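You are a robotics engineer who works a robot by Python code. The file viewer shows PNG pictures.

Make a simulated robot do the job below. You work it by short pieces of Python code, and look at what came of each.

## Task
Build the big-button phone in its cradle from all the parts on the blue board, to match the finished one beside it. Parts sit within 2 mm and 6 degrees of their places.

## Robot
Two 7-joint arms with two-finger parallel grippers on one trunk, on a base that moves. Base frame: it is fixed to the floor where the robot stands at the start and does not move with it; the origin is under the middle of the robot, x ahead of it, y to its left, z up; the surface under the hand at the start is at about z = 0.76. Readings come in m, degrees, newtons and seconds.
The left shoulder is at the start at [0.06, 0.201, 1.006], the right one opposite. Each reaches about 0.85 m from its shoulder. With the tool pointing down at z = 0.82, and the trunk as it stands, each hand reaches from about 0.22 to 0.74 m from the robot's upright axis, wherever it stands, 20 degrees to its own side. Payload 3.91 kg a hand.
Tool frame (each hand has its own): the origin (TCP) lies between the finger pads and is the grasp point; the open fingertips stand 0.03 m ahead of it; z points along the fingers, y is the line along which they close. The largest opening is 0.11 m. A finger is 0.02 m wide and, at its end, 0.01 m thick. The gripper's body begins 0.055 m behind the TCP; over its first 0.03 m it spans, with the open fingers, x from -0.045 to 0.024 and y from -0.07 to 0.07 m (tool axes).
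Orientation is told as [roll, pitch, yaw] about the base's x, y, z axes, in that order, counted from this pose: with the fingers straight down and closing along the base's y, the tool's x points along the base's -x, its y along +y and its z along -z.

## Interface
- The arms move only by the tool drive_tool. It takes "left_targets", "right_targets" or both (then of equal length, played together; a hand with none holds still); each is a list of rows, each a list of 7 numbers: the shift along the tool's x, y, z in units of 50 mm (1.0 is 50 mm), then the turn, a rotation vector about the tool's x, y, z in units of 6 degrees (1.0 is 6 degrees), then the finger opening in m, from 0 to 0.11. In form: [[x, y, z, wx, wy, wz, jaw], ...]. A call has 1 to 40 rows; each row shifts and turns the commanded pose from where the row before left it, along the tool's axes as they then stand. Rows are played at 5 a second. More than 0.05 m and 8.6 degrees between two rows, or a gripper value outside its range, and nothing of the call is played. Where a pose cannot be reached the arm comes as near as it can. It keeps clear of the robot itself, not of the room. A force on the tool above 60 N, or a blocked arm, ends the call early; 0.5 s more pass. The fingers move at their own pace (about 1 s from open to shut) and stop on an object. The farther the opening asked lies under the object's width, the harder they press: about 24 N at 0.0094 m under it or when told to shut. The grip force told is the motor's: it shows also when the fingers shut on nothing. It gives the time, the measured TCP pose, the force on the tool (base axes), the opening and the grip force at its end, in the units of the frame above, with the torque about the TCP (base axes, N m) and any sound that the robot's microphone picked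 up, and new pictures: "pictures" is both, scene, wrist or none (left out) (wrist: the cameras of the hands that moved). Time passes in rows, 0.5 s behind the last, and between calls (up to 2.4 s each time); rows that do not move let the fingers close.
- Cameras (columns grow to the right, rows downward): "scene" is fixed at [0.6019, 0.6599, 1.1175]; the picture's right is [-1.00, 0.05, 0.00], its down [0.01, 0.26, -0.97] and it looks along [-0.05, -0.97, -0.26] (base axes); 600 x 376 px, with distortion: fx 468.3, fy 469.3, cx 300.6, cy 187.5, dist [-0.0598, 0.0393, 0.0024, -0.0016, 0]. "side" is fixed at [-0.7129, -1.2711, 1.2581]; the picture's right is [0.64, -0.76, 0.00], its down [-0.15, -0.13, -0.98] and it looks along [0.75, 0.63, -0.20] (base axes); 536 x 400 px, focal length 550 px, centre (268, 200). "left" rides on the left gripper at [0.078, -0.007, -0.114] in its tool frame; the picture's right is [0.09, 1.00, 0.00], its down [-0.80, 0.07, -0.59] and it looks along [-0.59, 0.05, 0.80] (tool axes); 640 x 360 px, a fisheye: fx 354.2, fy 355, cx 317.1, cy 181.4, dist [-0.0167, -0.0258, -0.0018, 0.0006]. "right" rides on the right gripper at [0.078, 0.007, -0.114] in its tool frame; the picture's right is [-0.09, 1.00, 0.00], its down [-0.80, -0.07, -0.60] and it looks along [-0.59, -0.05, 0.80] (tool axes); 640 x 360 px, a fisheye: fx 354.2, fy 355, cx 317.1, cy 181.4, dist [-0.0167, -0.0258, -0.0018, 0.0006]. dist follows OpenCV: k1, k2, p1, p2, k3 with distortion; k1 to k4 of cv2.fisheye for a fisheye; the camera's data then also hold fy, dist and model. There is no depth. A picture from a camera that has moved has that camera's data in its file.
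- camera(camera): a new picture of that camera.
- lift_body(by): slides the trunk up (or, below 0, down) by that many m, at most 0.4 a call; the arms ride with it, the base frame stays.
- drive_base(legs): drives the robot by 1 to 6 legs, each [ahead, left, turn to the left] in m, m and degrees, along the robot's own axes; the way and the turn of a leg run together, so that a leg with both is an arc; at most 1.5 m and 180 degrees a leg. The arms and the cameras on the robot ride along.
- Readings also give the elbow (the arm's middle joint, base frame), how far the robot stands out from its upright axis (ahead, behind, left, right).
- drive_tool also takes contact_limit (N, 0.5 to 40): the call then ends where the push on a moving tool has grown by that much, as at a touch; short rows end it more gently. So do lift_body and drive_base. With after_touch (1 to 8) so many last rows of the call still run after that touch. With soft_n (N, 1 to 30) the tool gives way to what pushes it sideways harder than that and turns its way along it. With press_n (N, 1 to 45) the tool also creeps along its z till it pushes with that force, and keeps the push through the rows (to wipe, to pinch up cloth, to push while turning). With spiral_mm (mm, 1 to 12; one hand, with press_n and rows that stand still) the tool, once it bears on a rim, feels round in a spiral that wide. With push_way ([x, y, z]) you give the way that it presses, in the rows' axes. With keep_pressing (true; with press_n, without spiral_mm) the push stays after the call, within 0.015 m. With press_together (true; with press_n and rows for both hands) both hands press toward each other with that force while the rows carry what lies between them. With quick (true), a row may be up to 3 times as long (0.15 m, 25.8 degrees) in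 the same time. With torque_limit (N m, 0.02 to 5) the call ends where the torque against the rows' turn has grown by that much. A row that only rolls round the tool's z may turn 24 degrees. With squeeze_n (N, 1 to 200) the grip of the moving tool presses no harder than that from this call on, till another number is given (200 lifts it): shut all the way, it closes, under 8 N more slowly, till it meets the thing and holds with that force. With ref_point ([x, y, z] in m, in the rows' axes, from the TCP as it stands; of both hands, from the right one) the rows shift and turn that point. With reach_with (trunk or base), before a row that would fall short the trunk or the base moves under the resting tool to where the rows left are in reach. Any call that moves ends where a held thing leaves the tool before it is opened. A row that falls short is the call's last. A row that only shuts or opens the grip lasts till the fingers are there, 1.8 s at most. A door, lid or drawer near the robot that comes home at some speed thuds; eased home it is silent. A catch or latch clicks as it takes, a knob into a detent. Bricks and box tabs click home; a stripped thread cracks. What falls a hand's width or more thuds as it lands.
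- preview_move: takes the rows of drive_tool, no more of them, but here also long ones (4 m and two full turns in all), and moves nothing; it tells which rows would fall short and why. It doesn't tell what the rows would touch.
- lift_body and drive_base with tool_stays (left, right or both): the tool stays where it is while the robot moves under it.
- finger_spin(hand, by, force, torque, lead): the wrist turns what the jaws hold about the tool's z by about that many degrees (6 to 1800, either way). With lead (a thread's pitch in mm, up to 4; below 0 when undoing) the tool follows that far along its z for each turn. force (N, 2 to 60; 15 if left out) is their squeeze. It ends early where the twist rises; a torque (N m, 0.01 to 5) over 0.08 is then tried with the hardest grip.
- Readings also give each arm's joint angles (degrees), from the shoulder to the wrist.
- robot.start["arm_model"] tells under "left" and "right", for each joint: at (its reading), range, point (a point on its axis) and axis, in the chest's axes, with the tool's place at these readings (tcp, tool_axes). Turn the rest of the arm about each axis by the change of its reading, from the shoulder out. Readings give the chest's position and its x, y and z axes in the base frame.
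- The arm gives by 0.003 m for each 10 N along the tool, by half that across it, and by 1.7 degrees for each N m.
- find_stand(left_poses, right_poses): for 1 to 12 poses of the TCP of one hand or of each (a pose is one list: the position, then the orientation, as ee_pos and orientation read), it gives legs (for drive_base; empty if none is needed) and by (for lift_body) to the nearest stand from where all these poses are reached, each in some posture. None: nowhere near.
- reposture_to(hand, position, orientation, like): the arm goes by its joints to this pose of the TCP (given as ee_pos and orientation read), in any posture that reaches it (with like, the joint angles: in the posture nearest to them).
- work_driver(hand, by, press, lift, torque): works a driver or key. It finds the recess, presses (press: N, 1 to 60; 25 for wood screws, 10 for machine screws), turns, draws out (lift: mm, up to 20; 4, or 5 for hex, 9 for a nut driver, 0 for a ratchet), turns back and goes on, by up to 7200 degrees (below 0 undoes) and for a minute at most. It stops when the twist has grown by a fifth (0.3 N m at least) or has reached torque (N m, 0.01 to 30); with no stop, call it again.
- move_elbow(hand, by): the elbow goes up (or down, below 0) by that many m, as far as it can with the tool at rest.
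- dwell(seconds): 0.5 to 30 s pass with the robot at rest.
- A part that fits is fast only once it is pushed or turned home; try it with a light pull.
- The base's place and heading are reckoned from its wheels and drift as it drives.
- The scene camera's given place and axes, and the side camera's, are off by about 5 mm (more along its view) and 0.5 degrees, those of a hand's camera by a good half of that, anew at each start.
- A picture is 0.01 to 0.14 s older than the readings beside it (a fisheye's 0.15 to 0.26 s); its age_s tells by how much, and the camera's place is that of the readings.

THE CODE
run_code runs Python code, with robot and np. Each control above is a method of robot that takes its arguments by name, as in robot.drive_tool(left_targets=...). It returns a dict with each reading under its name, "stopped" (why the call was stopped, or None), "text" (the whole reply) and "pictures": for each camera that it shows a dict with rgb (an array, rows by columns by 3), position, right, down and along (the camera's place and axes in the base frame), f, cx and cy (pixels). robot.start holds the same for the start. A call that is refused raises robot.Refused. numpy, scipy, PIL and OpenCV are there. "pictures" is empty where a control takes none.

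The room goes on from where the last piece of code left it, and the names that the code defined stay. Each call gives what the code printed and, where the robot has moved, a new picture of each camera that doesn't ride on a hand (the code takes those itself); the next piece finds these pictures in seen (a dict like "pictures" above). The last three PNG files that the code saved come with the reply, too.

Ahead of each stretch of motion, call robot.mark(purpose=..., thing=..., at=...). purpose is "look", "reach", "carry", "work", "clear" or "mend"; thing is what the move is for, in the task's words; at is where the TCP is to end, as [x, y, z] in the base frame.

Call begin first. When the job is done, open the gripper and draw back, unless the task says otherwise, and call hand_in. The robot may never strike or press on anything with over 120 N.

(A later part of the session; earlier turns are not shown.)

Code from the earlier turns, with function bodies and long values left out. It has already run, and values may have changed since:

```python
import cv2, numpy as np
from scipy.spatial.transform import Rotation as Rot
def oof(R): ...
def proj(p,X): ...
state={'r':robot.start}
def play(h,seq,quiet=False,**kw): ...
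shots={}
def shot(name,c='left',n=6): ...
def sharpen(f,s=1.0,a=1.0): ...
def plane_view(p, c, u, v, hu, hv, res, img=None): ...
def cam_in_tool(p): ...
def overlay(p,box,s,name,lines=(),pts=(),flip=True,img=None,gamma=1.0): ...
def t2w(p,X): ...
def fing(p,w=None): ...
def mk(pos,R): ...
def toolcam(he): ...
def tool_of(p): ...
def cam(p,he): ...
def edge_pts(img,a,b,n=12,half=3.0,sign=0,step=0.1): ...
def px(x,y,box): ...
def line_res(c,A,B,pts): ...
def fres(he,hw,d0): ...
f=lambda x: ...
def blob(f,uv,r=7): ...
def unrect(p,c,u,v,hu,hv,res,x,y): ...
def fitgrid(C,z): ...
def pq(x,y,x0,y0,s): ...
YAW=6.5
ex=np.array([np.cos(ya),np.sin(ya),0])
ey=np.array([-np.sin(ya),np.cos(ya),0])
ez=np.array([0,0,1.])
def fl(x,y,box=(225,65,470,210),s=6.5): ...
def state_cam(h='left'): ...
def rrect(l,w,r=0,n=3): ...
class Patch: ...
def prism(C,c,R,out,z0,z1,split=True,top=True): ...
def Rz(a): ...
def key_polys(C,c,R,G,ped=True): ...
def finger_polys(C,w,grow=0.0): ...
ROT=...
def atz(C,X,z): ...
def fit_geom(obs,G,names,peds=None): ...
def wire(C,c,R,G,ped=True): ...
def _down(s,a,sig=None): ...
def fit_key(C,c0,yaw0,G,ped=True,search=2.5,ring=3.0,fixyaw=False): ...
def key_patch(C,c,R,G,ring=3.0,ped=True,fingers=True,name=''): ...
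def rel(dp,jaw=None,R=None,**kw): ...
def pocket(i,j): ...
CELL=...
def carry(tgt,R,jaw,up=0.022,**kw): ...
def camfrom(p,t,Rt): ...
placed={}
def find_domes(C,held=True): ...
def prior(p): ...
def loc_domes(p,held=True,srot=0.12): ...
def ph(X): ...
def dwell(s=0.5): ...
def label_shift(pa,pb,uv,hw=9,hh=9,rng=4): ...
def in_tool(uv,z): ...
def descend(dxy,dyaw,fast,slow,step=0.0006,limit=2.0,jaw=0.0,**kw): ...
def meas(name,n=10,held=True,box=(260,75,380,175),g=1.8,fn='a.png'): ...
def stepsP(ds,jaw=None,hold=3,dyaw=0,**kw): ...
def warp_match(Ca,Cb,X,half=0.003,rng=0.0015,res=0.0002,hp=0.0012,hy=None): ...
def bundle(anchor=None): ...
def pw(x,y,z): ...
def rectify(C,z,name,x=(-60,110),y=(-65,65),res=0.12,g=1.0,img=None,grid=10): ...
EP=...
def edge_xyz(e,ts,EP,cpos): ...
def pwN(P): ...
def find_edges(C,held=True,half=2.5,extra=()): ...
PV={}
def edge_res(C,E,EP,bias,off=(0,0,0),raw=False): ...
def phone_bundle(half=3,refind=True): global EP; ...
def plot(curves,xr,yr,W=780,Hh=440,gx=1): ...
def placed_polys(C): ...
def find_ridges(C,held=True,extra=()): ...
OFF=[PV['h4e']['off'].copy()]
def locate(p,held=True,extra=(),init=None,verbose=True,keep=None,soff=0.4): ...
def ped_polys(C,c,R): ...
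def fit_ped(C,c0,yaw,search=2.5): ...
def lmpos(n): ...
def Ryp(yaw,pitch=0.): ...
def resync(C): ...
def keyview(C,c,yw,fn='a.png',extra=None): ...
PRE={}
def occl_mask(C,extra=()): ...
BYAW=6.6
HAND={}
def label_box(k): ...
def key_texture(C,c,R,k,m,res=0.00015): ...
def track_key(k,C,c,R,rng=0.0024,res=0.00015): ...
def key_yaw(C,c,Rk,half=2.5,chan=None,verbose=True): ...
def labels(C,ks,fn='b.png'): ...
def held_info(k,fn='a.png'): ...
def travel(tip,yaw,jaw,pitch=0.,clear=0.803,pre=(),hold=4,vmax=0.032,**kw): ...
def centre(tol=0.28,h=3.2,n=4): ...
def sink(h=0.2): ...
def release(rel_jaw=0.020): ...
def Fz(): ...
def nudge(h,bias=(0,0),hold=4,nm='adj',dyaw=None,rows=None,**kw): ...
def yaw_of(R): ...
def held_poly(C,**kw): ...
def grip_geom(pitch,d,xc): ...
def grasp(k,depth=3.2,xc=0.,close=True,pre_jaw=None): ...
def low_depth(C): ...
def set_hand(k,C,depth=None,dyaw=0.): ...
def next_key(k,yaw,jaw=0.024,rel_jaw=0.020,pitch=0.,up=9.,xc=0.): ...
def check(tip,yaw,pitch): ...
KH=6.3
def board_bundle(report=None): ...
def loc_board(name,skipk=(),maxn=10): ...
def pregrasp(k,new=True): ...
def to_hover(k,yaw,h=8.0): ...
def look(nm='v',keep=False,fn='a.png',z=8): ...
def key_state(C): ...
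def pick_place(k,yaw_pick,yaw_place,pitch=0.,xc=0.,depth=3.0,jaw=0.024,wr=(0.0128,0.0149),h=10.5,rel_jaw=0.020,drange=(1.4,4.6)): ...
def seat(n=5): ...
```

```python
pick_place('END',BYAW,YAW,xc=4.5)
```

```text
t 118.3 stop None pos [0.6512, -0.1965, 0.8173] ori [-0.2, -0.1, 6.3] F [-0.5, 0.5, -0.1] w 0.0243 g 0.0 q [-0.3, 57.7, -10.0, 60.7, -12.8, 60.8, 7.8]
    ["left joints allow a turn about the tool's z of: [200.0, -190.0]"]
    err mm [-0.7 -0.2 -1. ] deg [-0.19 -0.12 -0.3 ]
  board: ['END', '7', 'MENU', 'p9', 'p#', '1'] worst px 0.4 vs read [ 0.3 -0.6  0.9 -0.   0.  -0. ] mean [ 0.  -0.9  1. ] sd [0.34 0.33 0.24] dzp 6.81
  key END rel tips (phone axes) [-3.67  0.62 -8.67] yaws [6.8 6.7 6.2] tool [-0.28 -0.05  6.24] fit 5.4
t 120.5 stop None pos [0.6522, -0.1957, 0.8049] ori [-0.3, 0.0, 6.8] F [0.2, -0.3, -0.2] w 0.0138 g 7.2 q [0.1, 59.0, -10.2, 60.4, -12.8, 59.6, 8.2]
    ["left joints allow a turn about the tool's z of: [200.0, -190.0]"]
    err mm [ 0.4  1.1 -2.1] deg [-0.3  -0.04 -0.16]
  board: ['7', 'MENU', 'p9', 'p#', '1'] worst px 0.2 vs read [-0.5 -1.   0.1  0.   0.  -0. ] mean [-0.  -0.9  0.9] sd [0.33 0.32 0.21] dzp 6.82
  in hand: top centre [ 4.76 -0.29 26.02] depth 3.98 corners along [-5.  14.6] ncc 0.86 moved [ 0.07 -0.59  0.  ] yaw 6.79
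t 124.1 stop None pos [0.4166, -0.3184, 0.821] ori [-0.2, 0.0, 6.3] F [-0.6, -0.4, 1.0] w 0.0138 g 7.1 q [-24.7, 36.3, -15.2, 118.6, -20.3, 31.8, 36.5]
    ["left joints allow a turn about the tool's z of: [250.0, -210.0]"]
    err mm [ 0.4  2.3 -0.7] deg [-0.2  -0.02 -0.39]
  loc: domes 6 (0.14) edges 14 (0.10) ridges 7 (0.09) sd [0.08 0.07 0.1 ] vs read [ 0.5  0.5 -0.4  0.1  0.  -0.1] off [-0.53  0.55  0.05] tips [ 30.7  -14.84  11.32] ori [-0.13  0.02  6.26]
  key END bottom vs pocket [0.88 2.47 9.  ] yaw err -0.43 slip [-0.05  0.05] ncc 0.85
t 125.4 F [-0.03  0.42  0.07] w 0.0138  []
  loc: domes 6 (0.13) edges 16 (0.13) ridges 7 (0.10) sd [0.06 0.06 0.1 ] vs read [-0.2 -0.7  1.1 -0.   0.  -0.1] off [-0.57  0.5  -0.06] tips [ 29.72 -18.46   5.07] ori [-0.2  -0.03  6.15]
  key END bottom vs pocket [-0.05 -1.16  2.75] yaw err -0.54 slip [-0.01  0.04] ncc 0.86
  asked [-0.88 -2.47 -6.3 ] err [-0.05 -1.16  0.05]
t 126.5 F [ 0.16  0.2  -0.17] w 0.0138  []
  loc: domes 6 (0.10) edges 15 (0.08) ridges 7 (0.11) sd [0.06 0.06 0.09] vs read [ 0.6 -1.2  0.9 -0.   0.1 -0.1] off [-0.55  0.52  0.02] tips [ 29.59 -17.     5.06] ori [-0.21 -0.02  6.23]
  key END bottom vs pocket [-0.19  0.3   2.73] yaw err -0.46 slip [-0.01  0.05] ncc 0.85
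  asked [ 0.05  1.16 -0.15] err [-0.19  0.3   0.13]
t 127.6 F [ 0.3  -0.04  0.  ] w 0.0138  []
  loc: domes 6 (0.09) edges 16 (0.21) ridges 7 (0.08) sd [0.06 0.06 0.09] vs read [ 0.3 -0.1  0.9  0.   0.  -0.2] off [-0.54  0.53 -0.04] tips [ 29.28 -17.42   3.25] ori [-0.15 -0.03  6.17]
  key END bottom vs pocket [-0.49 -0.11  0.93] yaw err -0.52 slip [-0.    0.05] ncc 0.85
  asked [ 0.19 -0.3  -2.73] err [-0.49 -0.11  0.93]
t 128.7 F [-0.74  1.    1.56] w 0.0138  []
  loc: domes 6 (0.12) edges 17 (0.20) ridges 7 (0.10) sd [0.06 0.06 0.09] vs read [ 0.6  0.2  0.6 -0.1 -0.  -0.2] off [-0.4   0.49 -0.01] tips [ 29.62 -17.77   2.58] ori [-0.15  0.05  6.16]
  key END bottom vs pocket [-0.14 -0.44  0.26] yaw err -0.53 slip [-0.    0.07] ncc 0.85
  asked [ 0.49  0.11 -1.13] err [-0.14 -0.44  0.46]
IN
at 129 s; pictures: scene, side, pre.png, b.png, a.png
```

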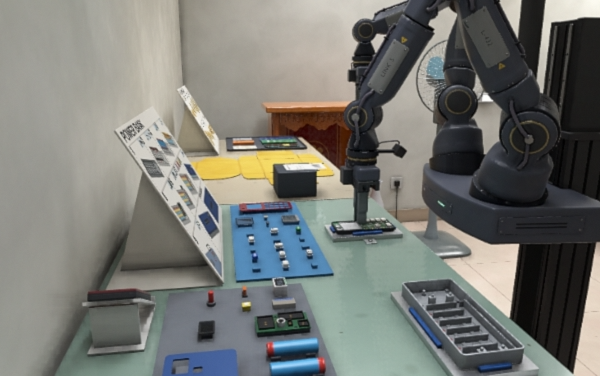

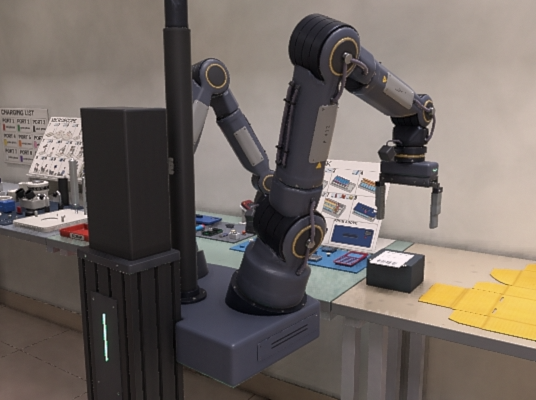

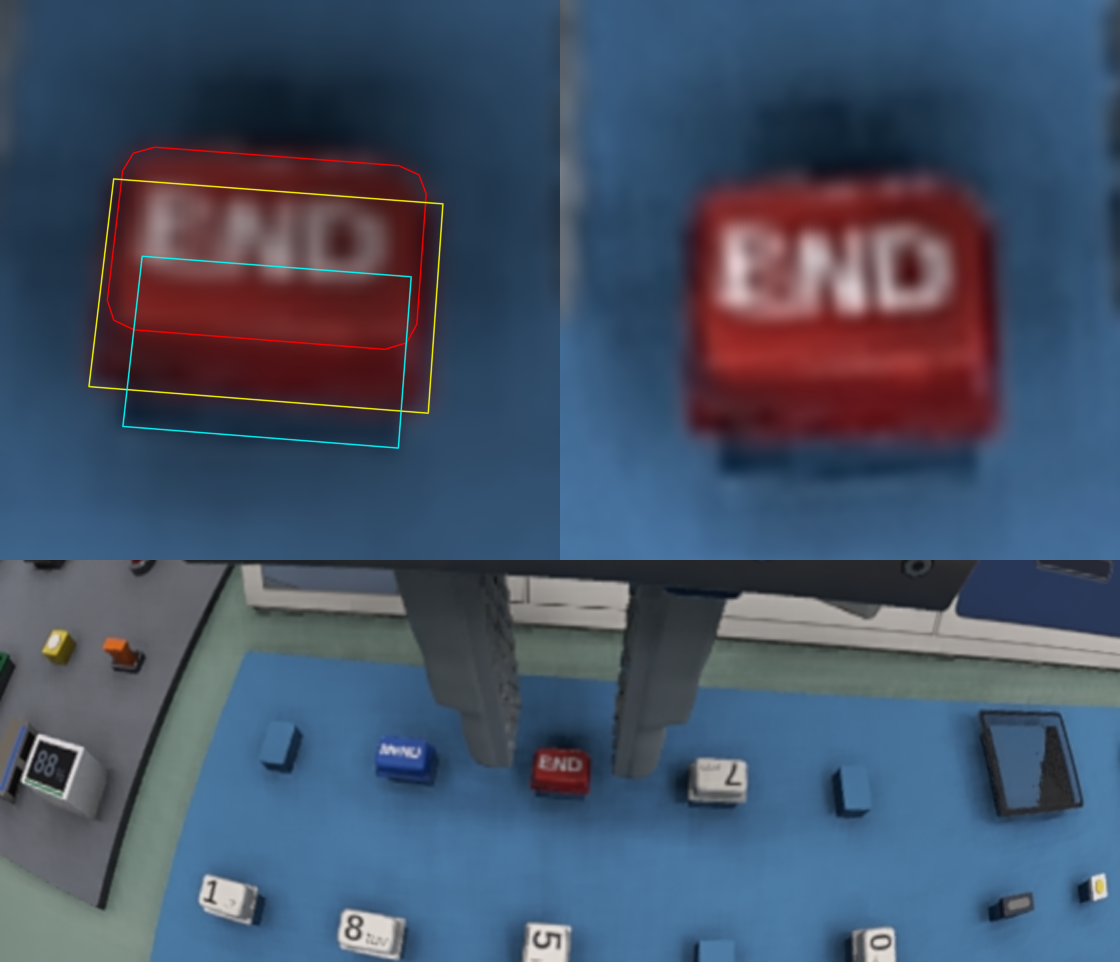

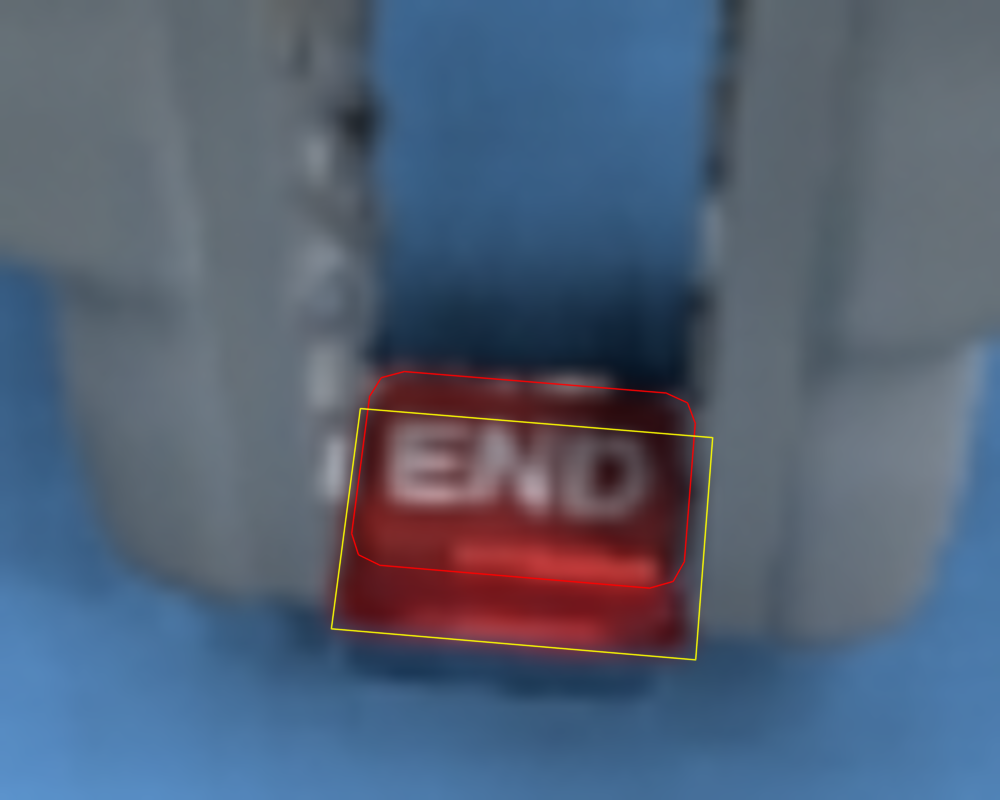

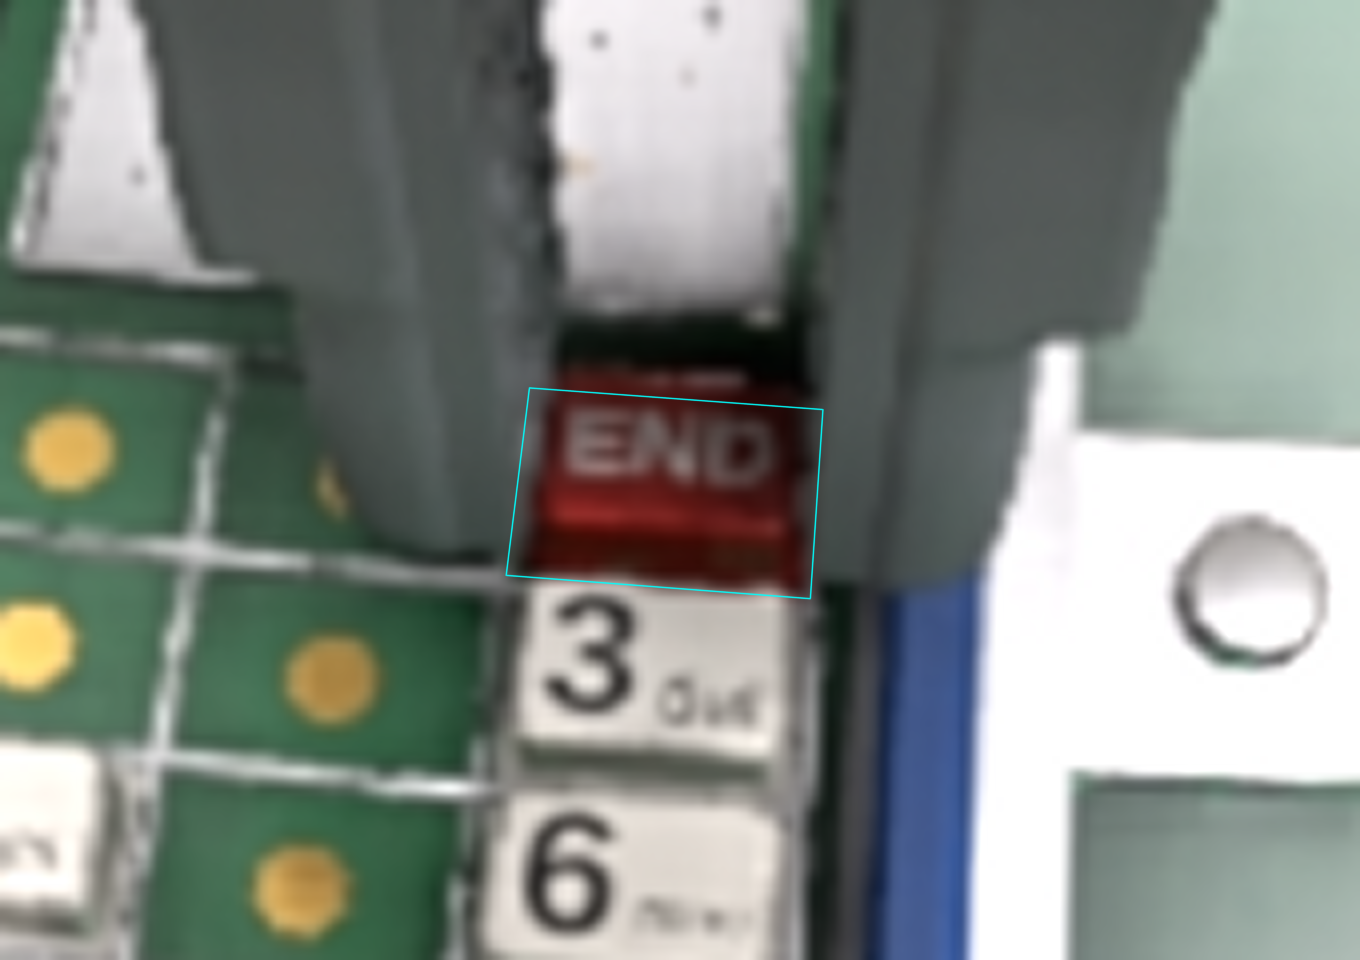

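```python
def seat(n=5):
    d=HAND['d']
    if d[2]>4.5:
        dz=2.7-d[2]; g=0.6; nudge(2.7,bias=tuple(d[:2]*(1-g)),rows=[(-d[0]*g,-d[1]*g,dz*0.4),(0,0,dz*0.6)])
    for i in range(n+1):
        d=HAND['d']; F=Fz(); e=np.abs(d[:2]).max()
        if np.linalg.norm(F)>9 or HAND.get('slip',0)>0.6: print('CHECK'); return False
        if e<0.8 and (d[2]<0.45 or d[2]<0.7 and F[2]<0.35): print('IN'); return True
        if i==n: break
        if F[2]>1.2:
            if d[2]<0.8 and e<0.5: print('CHECK (bears)'); return False
            u=-d[:2]/max(np.linalg.norm(d[:2]),1e-6); nudge(d[2]+(F[2]-3.3)*0.3,bias=tuple(u*0.15))
        elif e>1.1: nudge(max(2.2,min(d[2],2.6)))
        else: nudge(-0.1 if d[2]>1.3 else -0.2)
    print('NOT YET'); return False
pick_place('1',BYAW,YAW,xc=4.5)
```

```text
t 133.7 stop None pos [0.5918, -0.1137, 0.82] ori [-0.3, -0.2, 6.5] F [-0.4, 0.0, 0.1] w 0.0242 g 0.2 q [7.3, 47.5, -10.8, 74.8, -13.9, 53.7, 0.1]
    ["left joints allow a turn about the tool's z of: [190.0, -210.0]"]
    err mm [1.4 1.  1.6] deg [-0.28 -0.23 -0.1 ]
  board: ['1', '8', 'p#', '5', 'pEND', 'p*', '7', '0', 'p9', 'CALL'] worst px 0.2 vs read [-0.2 -1.2  0.7  0.   0.1 -0.1] mean [-0.  -0.9  0.9] sd [0.31 0.34 0.26] dzp 6.78
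  key 1 rel tips (phone axes) [ -6.04  -0.62 -10.76] yaws [7.3 6.8 7.8 5.8] tool [-0.24 -0.16  6.34] fit 10.0
t 135.7 stop None pos [0.591, -0.1153, 0.8055] ori [-0.2, 0.3, 6.7] F [-0.6, -0.6, -1.0] w 0.0143 g 7.5 q [7.6, 49.0, -11.0, 74.9, -13.9, 52.4, 0.6]
    ["left joints allow a turn about the tool's z of: [190.0, -210.0]"]
    err mm [ 0.6  0.1 -1.5] deg [-0.23  0.27 -0.16]
  board: ['8', 'p#', '5', 'pEND', 'p*', '7', '0', 'p9'] worst px 0.3 vs read [ 0.5 -0.3  1.6 -0.1 -0.   0. ] mean [-0.  -0.8  0.9] sd [0.32 0.34 0.26] dzp 6.76
  in hand: top centre [ 4.83 -0.49 26.7 ] depth 3.34 corners along [-5.  14.6] ncc 0.96 moved [ 0.11 -0.99  0.  ] yaw 6.68
t 139.2 stop None pos [0.3988, -0.286, 0.8195] ori [-0.2, 0.1, 6.2] F [-0.2, 0.3, -0.3] w 0.0143 g 6.7 q [-22.0, 32.7, -17.2, 123.3, -21.8, 29.5, 33.1]
    ["left joints allow a turn about the tool's z of: [240.0, -220.0]"]
    err mm [-1.   1.2 -2.9] deg [-0.21  0.08 -0.38]
  loc: domes 4 (0.05) edges 18 (0.10) ridges 7 (0.08) sd [0.07 0.07 0.09] vs read [ 0.3  0.2  0.4 -0.   0.  -0. ] off [-0.39  0.53  0.09] tips [16.02 19.06 10.35] ori [-0.17  0.09  6.18]
  key 1 bottom vs pocket [-1.29  1.21  7.36] yaw err -0.40 slip [-0.   0.1] ncc 0.97
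t 140.5 F [ 0.31 -0.05  0.23] w 0.0143  []
  loc: domes 4 (0.08) edges 17 (0.14) ridges 8 (0.15) sd [0.06 0.06 0.09] vs read [ 0.6 -0.7 -0.4  0.   0.  -0. ] off [-0.32  0.52  0.08] tips [17.41 17.88  6.84] ori [-0.17  0.02  6.17]
  key 1 bottom vs pocket [0.09 0.04 3.84] yaw err -0.41 slip [-0.01  0.1 ] ncc 0.97
  asked [ 0.78 -0.73 -4.66] err [ 0.61 -0.45  1.14]
t 141.6 F [0.42 0.6  0.02] w 0.0143  []
  loc: domes 4 (0.15) edges 16 (0.07) ridges 7 (0.15) sd [0.06 0.06 0.09] vs read [ 0.1 -0.3  0.2  0.   0.  -0.1] off [-0.16  0.47  0.02] tips [17.25 17.35  2.9 ] ori [-0.19  0.03  6.1 ]
  key 1 bottom vs pocket [-0.05 -0.49 -0.1 ] yaw err -0.49 slip [0.02 0.11] ncc 0.97
  asked [-0.09 -0.04 -3.94] err [-0.05 -0.49 -0.  ]
IN
at 142 s; pictures: scene, side, pre.png, b.png, a.png
```

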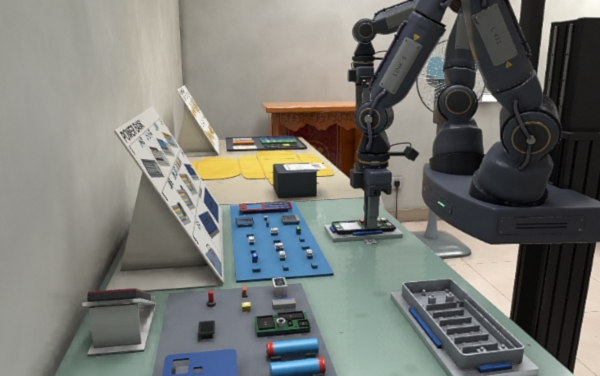

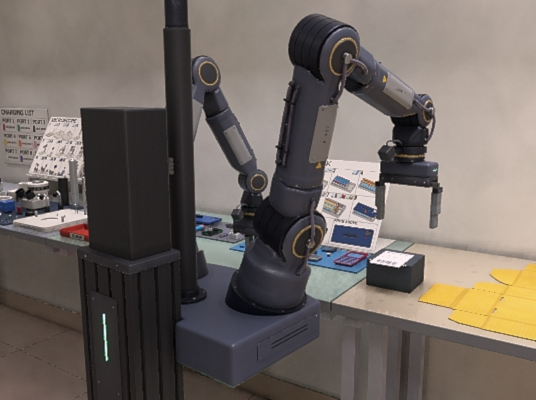

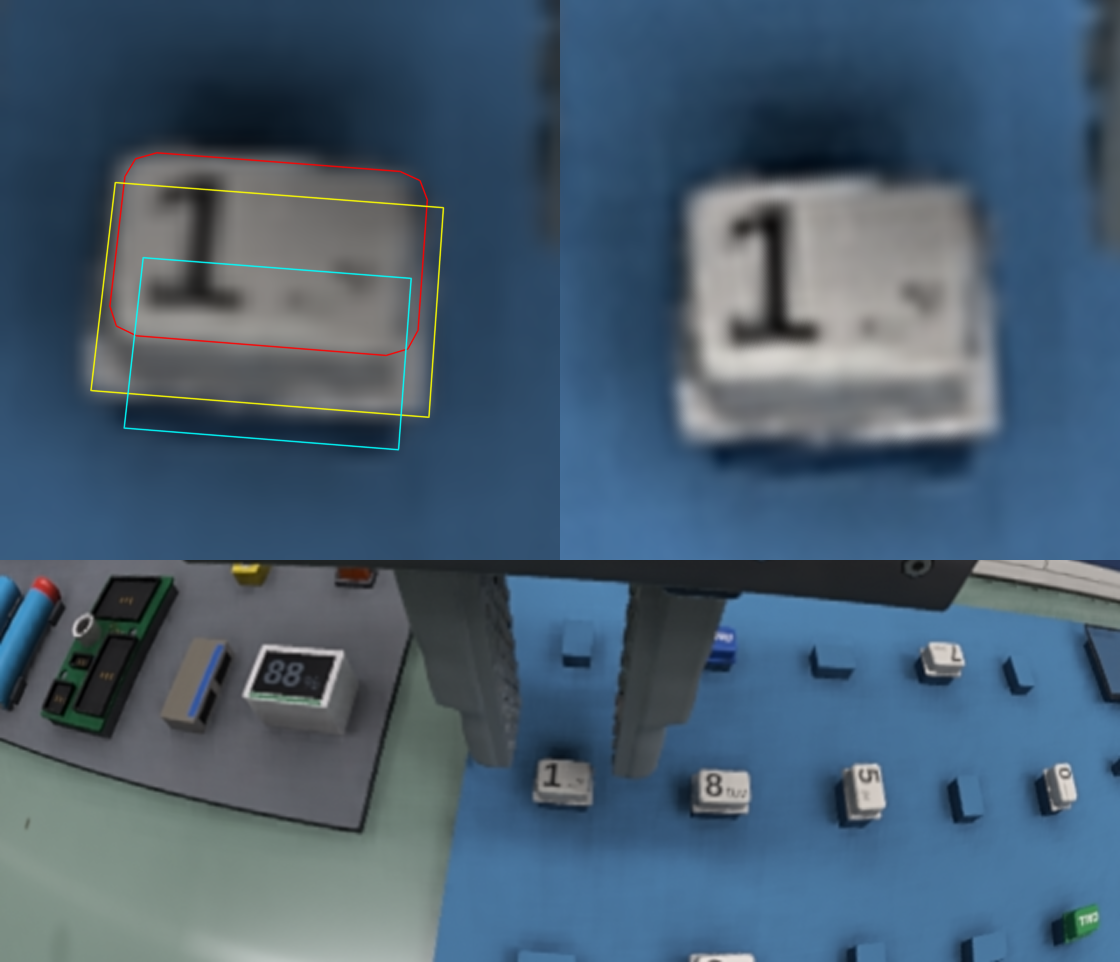

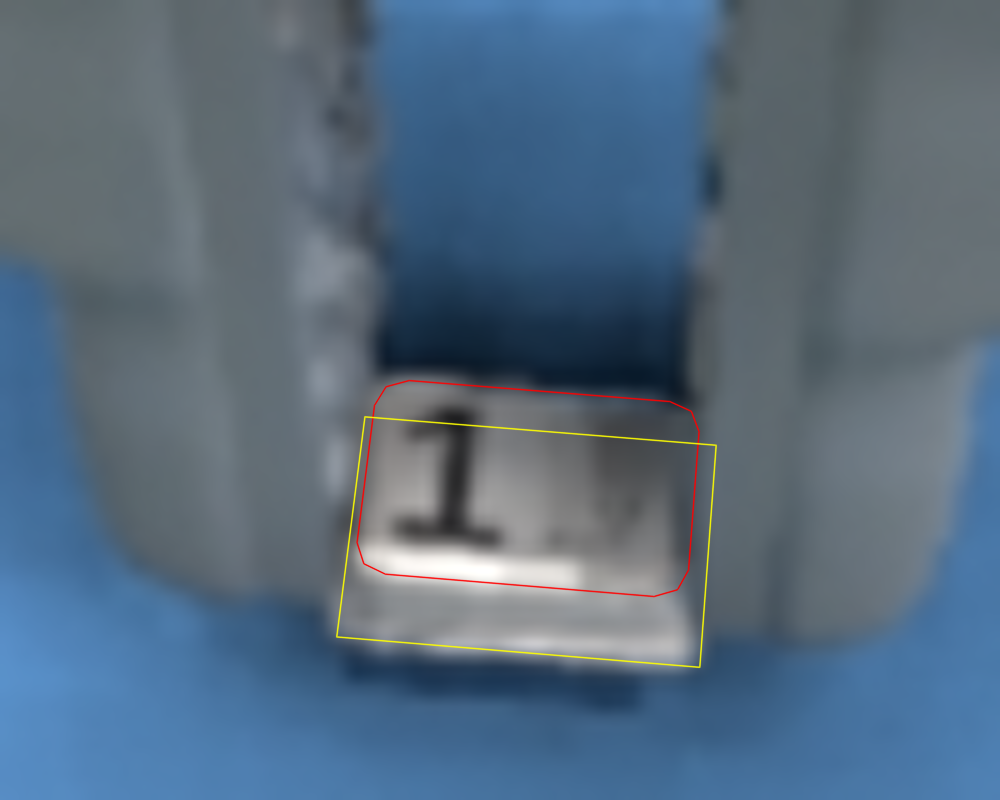

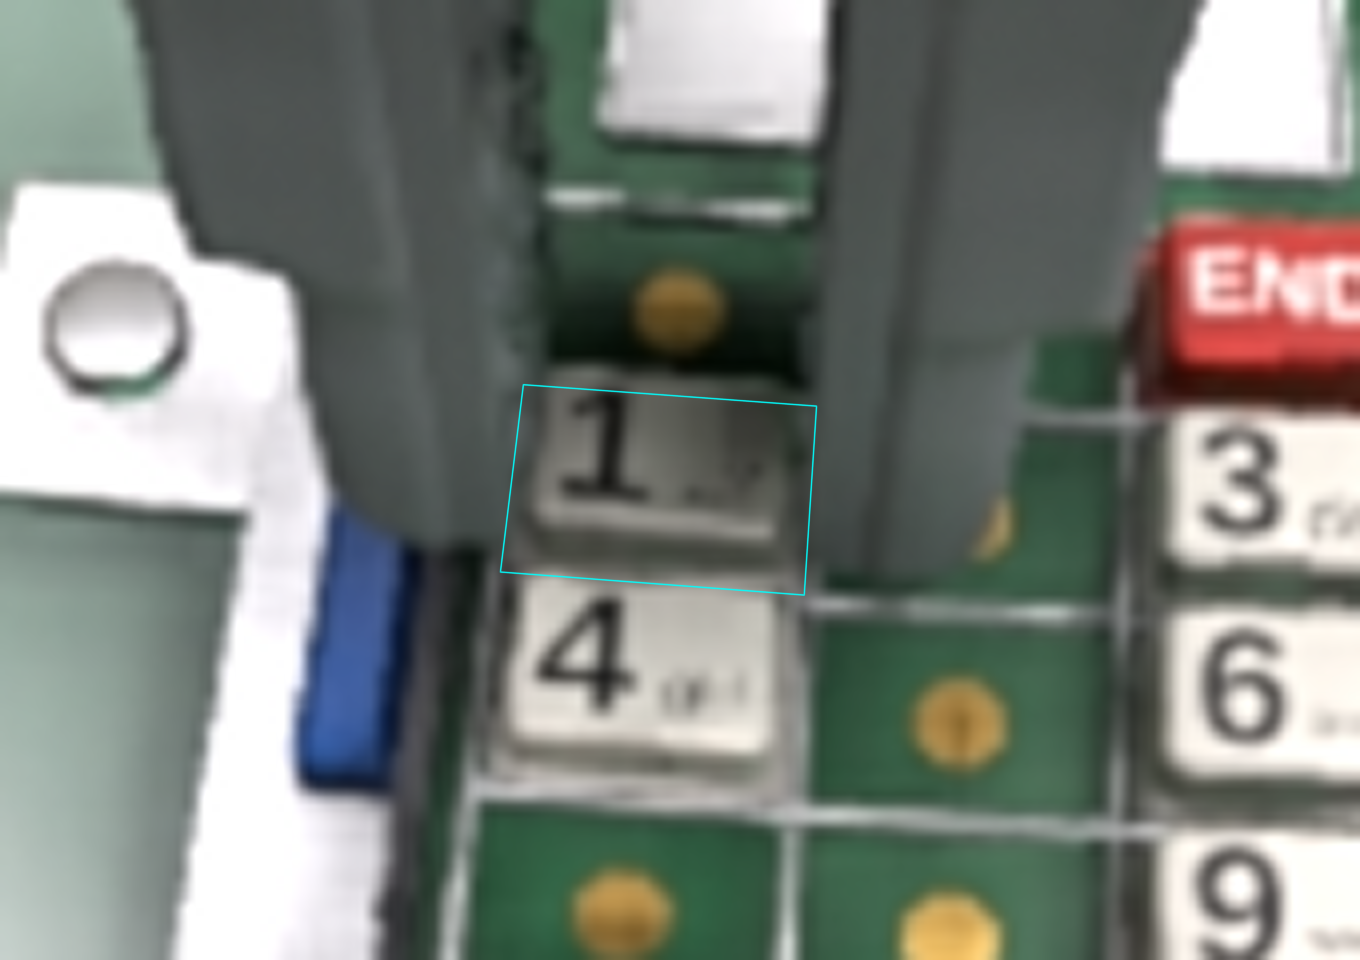

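```python
def set_hand(k,C,depth=None,dyaw=0.):
    t,R=C['tcp']; Rk=Rz(BYAW+ROT[k]); c,sc=track_key(k,C,PRE[k][1],Rk); h=R.T@(c-t); raw=h[1]; moved=c-PRE[k][1]
    dy=0.7*(-0.0001-h[1]); h[1]+=dy; Cp,cp,yw=PRE[k]; PRE[k]=(Cp,cp+R[:,1]*dy*[1,1,0],yw)     # the grip centres the key
    HAND.update(k=k,c=h,R=R.T@Rz(dyaw)@Rk,C=C,depth=low_depth(C)); hx=Rz(yaw_of(R))@[1,0,0]
    print('  in hand: top centre',(h*1000).round(2),'raw y %.2f'%(raw*1e3),'depth %.2f'%HAND['depth'],'corners along',((t2w(C,[[.0098,0,.03],[-.0098,0,.03]])-c)@hx*1e3).round(1),'ncc %.2f'%sc,'moved',(moved*1000).round(2),'yaw %.2f'%yaw_of(R))
def pick(k,yaw_pick,pitch=0.,xc=0.,depth=3.0,jaw=0.024,wr=(0.0128,0.0149),rel_jaw=0.020,drange=(1.4,4.6)):
    C=next_key(k,yaw_pick,jaw=jaw,pitch=pitch,xc=xc,rel_jaw=rel_jaw)
    import shutil; shutil.copy('a.png','pre.png')
    xoff,dc=grip_geom(pitch,-9,xc); e=PRE[k][1]-t2w(C,[0,0,.03])[0]+Rz(yaw_pick)@[xoff/1e3,0,0]-ez*dc/1e3
    if np.abs(e).max()>0.005 or C['fits'][k][2]>16: print('STOP before grasp',e); return False
    grasp(k,depth=depth,xc=xc); held_info(k,fn='b.png')
    if not(drange[0]<HAND['depth']<drange[1] and wr[0]<state['r']['left_width']<wr[1]): print('STOP after grasp'); return False
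    return True
if pick('CALL',BYAW,xc=-4.5): to_hover('CALL',YAW-180,h=11)
```

```text
t 146.3 stop None pos [0.5504, -0.2963, 0.8183] ori [-0.1, 0.1, 6.3] F [-0.5, 0.0, -0.8] w 0.0241 g 0.0 q [-14.3, 47.9, -11.8, 89.8, -15.6, 46.1, 23.8]
    ["left joints allow a turn about the tool's z of: [220.0, -200.0]"]
    err mm [ 0.7 -0.4 -0. ] deg [-0.11  0.09 -0.3 ]
  board: ['CALL', 'p4', 'p3', '5', '2', '8', 'p6', 'p1'] worst px 0.3 vs read [ 0.5 -1.2  0.5 -0.  -0.  -0. ] mean [-0.  -0.9  0.9] sd [0.31 0.31 0.29] dzp 6.69
  key CALL rel tips (phone axes) [ 3.58  0.74 -8.07] yaws [186.7 186.8 187.7 187.3 190.1 186.6 187.6 187.6 187.2 185.1] tool [-0.07 -0.    6.23] fit 5.8
t 148.5 stop None pos [0.5471, -0.2961, 0.8055] ori [0.2, -0.1, 6.7] F [-0.2, 0.2, -0.3] w 0.0142 g 7.6 q [-14.1, 49.0, -12.2, 90.3, -15.7, 44.3, 24.4]
    ["left joints allow a turn about the tool's z of: [230.0, -200.0]"]
    err mm [-2.5  0.6 -1.5] deg [ 0.21 -0.08 -0.27]
  board: ['p4', 'p3', '2', 'p6', 'p1'] worst px 0.1 vs read [ 1.6 -0.3  1.3 -0.  -0.   0. ] mean [ 0.1 -0.8  0.9] sd [0.33 0.34 0.34] dzp 6.67
  in hand: top centre [-5.6  -0.09 26.86] raw y -0.08 depth 3.18 corners along [-15.4   4.2] ncc 0.73 moved [0.8  0.63 0.  ] yaw 6.70
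t 154.8 stop None pos [0.4121, -0.2843, 0.8232] ori [0.1, -0.1, -173.7] F [-0.3, -0.4, -1.0] w 0.0142 g 8.0 q [12.6, 34.4, 24.2, 120.3, -51.6, 44.0, -122.1]
    ["left joints allow a turn about the tool's z of: [60.0, -360.0]"]
    err mm [-1.   2.   0.1] deg [-0.11  0.09 -0.3 ]
  loc: domes 0 (0.00) edges 17 (0.14) ridges 2 (0.14) sd [0.12 0.09 0.12] vs read [ 1.2 -1.   0.5  0.1  0.4 -0.1] off [-0.22  0.59  0.07] tips [30.24 18.11 15.22] ori [  -0.04   -0.51 -173.82]
  key CALL bottom vs pocket [-0.37  0.75 12.11] yaw err -0.42 slip [0.02 0.06] ncc 0.73
at 155 s; pictures: scene, side, pre.png, b.png, a.png
```

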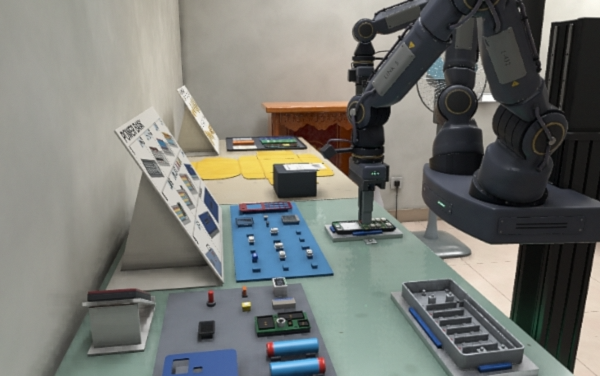

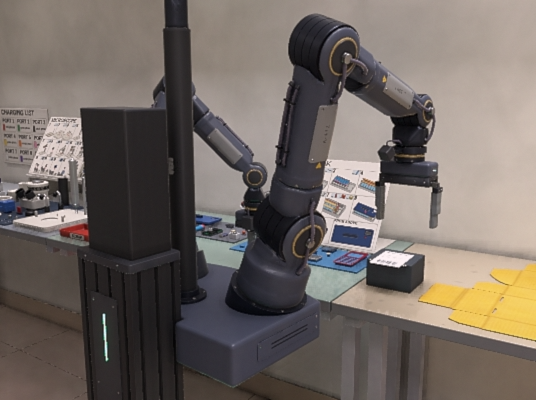

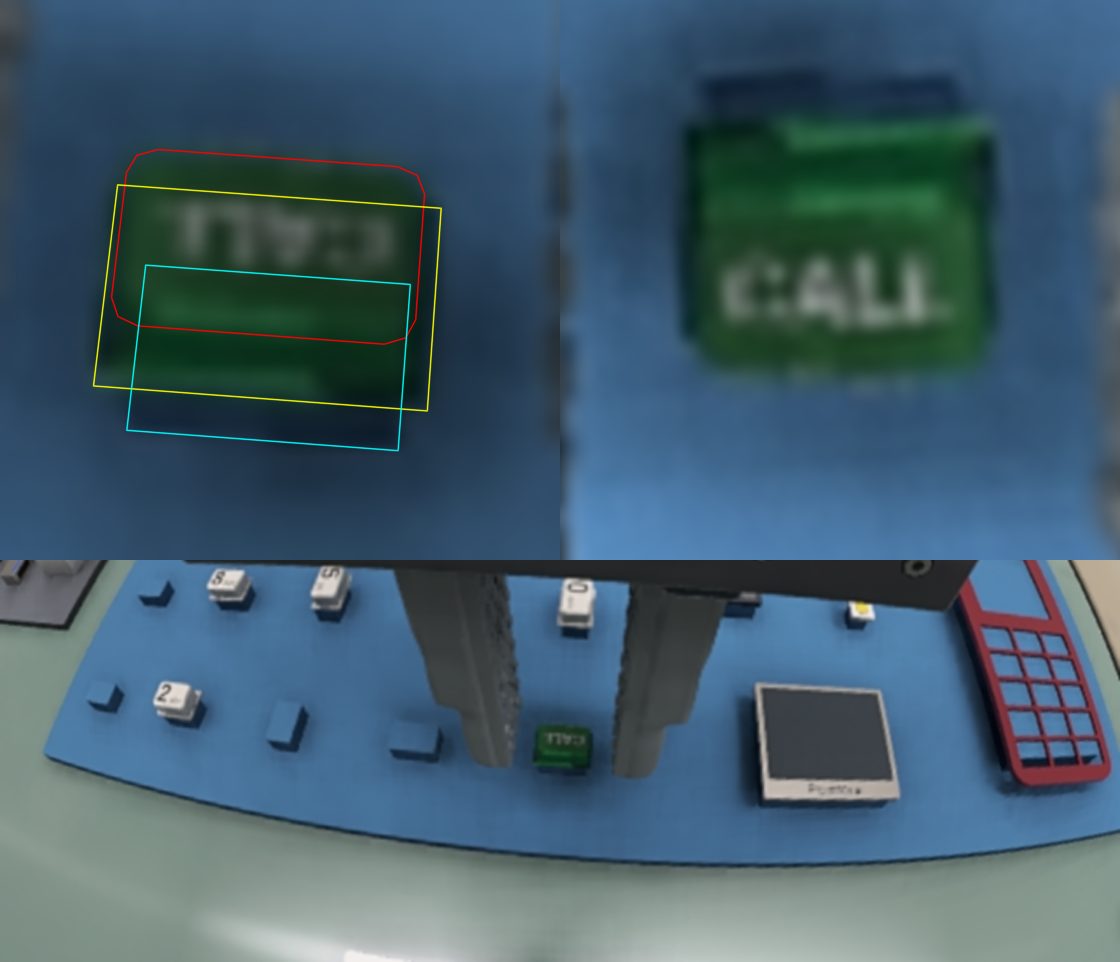

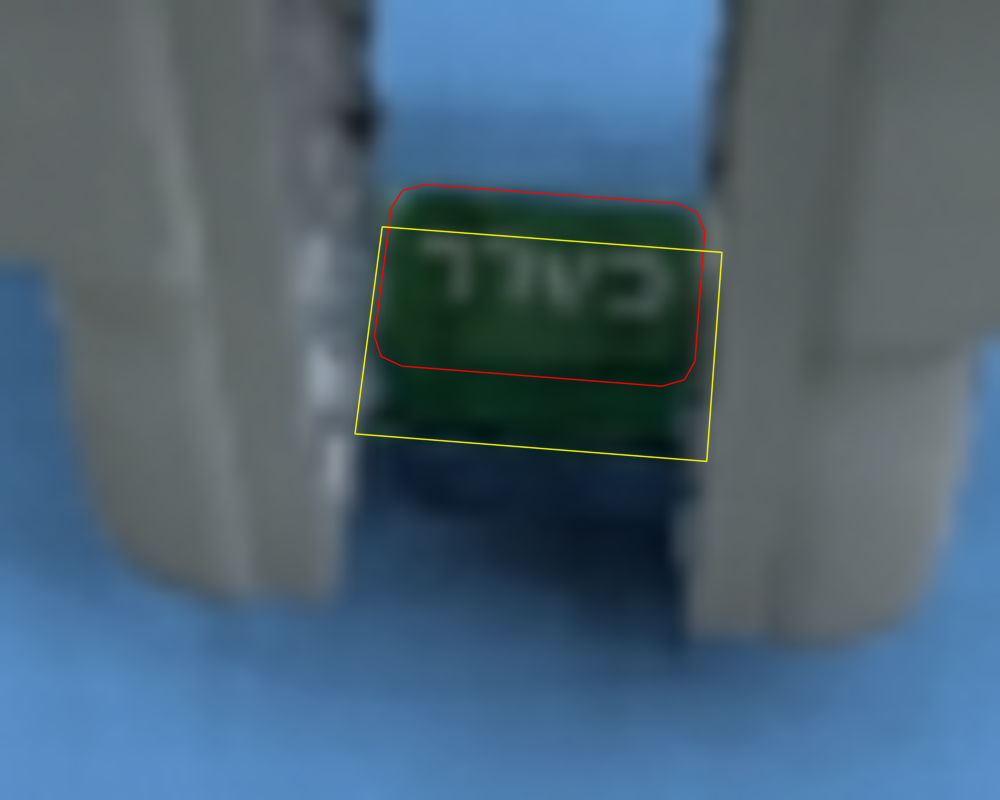

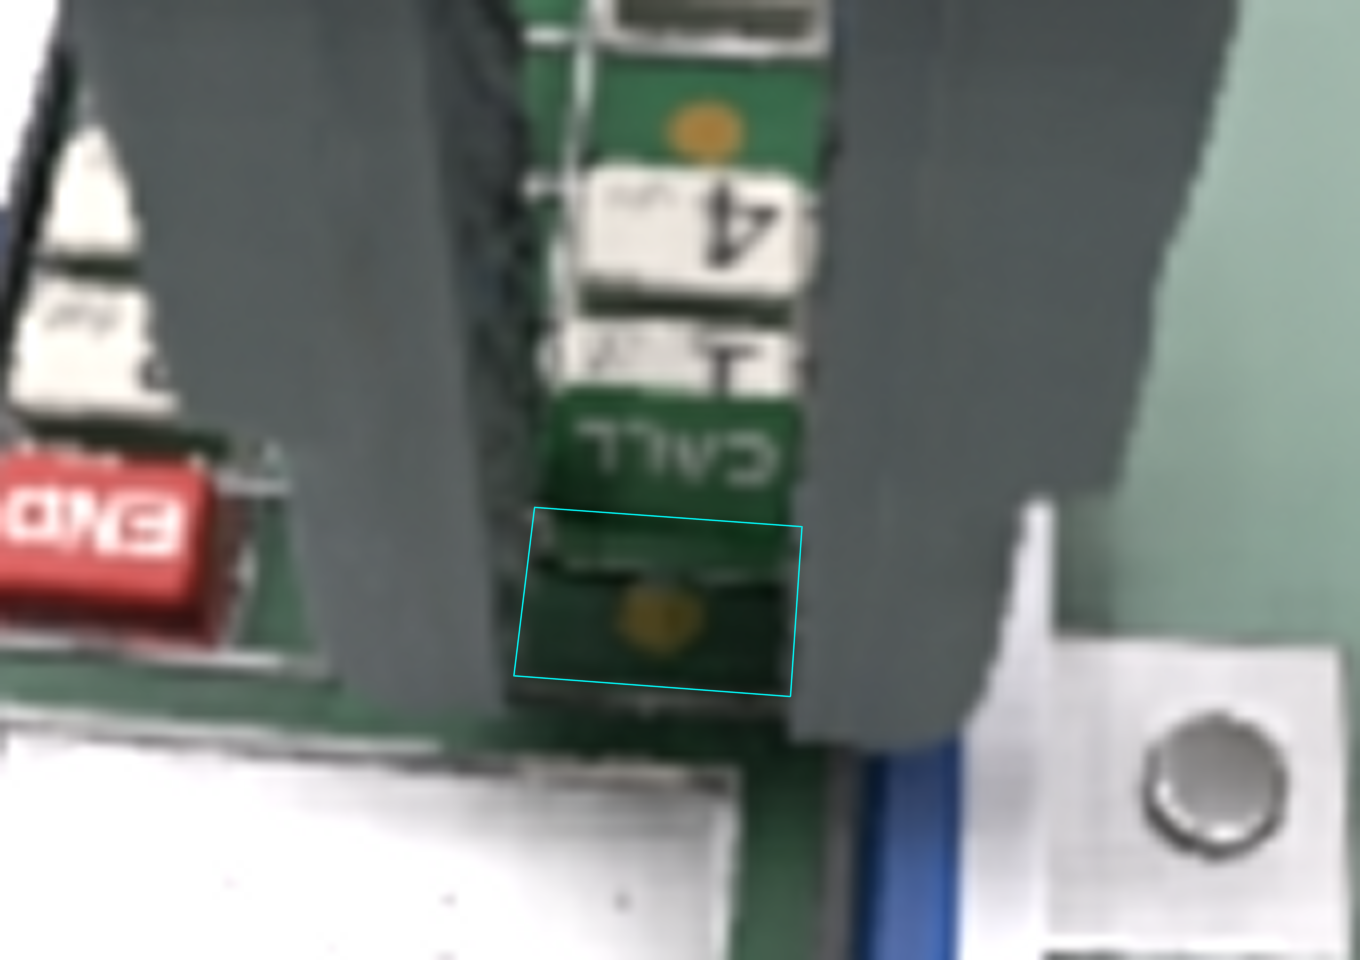

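```python
nmv=[n for n in shots if n.startswith('hovCALL')][-1]; Cv=locate(shots[nmv],keep=nmv)
for ij in [(3,0),(0,0)]:
    b=blob(Cv['f32']*(2.5 if ij==(0,0) else 1),proj(Cv,pocket(*ij))[0],r=7 if ij==(3,0) else 9); print(ij,b,proj(Cv,pocket(*ij))[0])
    if b is not None: PV[nmv]['D'][ij]=b
HR=np.zeros(2)
def phone_bundle(half=3,refind=True):
    global EP,HR
    sv=dict(placed); svH=dict(HAND)
    if refind:
        for nm,v in PV.items():
            placed.clear(); placed.update(v['placed']); HAND.update(v.get('hand',dict(k=None))); v['E']=find_edges(v['C'],v['held'],half,v.get('extra',()))
    placed.clear(); placed.update(sv); HAND.update(svH)
    ks=list(EP); n=len(ks); vs=list(PV); pr=[prior(shots[v])[1] for v in vs]; cache={}
    def cv(i,d):
        key=(i,d[:6].tobytes())
        if key not in cache: v=vs[i]; cache[key]=camfrom(shots[v],PV[v]['C']['tcp'][0]+d[:3]*1e-3,Rot.from_rotvec(d[3:6],degrees=True).as_matrix()@PV[v]['C']['tcp'][1])
        return cache[key]
    rc={}
    def f(x):
        ep={k:EP[k]+x[i] for i,k in enumerate(ks)}; d=x[n+2:].reshape(-1,10); out=[x[:n]/1.5,x[n:n+2]/0.3]
        for i,v in enumerate(vs):
            key=(i,x[:n+2].tobytes(),d[i].tobytes())
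            if key not in rc:
                C=cv(i,d[i]); D=PV[v]['D']; o=edge_res(C,PV[v]['E'],ep,d[i,6],d[i,7:])
                if D: o.append(((proj(C,[pocket(*k) for k in D])-np.array([D[k][:2] for k in D]))/0.1).ravel())
                o+=[d[i,6:7]/0.15,d[i,7:]/(0.01 if v in('cradle1','h4a','h4a3') else 1.0),(Rot.from_matrix(pr[i].T@C['tcp'][1]).as_rotvec(degrees=True)-np.r_[x[n:n+2],0])/0.12]; rc[key]=np.concatenate(o)
            out.append(rc[key])
        return np.concatenate(out)
    x=np.zeros(n+2+10*len(vs)); x[n:n+2]=HR
    for i,v in enumerate(vs): x[n+2+10*i+7:n+2+10*i+10]=PV[v].get('off',OFF[0])
    for it in range(5):
        r=f(x); J=np.stack([(f(x+np.eye(len(x))[k]*1e-4)-r)/1e-4 for k in range(len(x))],1) if it==0 else J
        w=(1+(r/1.5)**2)**-0.5; x=x-np.linalg.solve(J.T@(J*w[:,None]),J.T@(w*r))
    EP={k:EP[k]+x[i] for i,k in enumerate(ks)}; d=x[n+2:].reshape(-1,10); HR=x[n:n+2]; Cs=[cv(i,d[i]) for i in range(len(vs))]
    for i,v in enumerate(vs): PV[v]['C']=Cs[i]; PV[v]['bias']=d[i,6]; PV[v]['off']=d[i,7:]
PV[nmv]['hand']=dict(HAND); EP0=dict(EP)
phone_bundle(); phone_bundle(); print('mount tilt left over',HR.round(2),{k:(round(EP0[k],2),round(float(v),2)) for k,v in EP.items() if abs(v-EP0[k])>0.1})
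v=PV[nmv]; C=v['C']; print(ph(t2w(C,[0,0,.03])[0]).round(2),oof(C['tcp'][1]).round(2),'off',v['off'].round(2),[(e[0][0],round(float(r.mean()),2)) for e,r in zip(v['E'],edge_res(C,v['E'],EP,v['bias'],v['off'],True))],[(proj(C,pocket(*k))[0]-b[:2]).round(2) for k,b in v['D'].items()])
look('hovCALL');
```

```text
loc: domes 0 (0.00) edges 17 (0.14) ridges 2 (0.14) sd [0.12 0.09 0.12] vs read [ 1.2 -1.   0.5  0.1  0.4 -0.1] off [-0.23  0.59  0.07] tips [30.24 18.11 15.22] ori [  -0.04   -0.51 -173.82]
(3, 0) [311.1779 181.6797  52.1911] [311.3472 181.9399]
(0, 0) [317.078  121.0606  60.5471] [316.9872 121.9778]
mount tilt left over [-0.12  0.01] {'pF': (np.float64(105.65), 105.52), 'eLn': (np.float64(16.97), 16.84), 'eLf': (np.float64(40.07), 39.91), 'eRn': (np.float64(16.89), 16.71), 'eRf': (np.float64(40.11), 39.83), 'eRo': (np.float64(-63.65), -63.48), 'ez': (np.float64(-16.06), -15.77), 'bz': (np.float64(-3.53), -3.41), 'tN': (np.float64(36.06), 35.78), 'tF': (np.float64(76.86), 76.31), 'tz': (np.float64(1.85), 2.28)}
[29.56 18.09 15.  ] [   0.11   -0.15 -173.75] off [-0.3   0.51  0.1 ] [('pL', 0.16), ('pR', -0.03), ('pR', 0.1), ('eLn', -0.03), ('eLf', -0.0), ('eLo', -0.17), ('eRn', -0.14), ('eRf', -0.16), ('eRo', 0.03), ('bLo', 0.02), ('bRo', -0.01), ('tL', 0.15), ('tR', 0.1), ('tN', -0.09), ('tF', -0.12), ('tSL', -0.05), ('tSR', -0.09)] [array([ 0.04, -0.08]), array([-0.12,  0.09])]
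  loc: domes 0 (0.00) edges 17 (0.09) ridges 3 (0.08) sd [0.11 0.09 0.12] vs read [ 0.4 -1.1  0.3  0.1  0.1 -0.1] off [-0.32  0.52  0.1 ] tips [29.6  18.07 15.07] ori [   0.05   -0.23 -173.77]
  key CALL bottom vs pocket [-0.99  0.7  11.94] yaw err -0.37 slip [0.02 0.06] ncc 0.73
at 155 s; pictures: a.png
```

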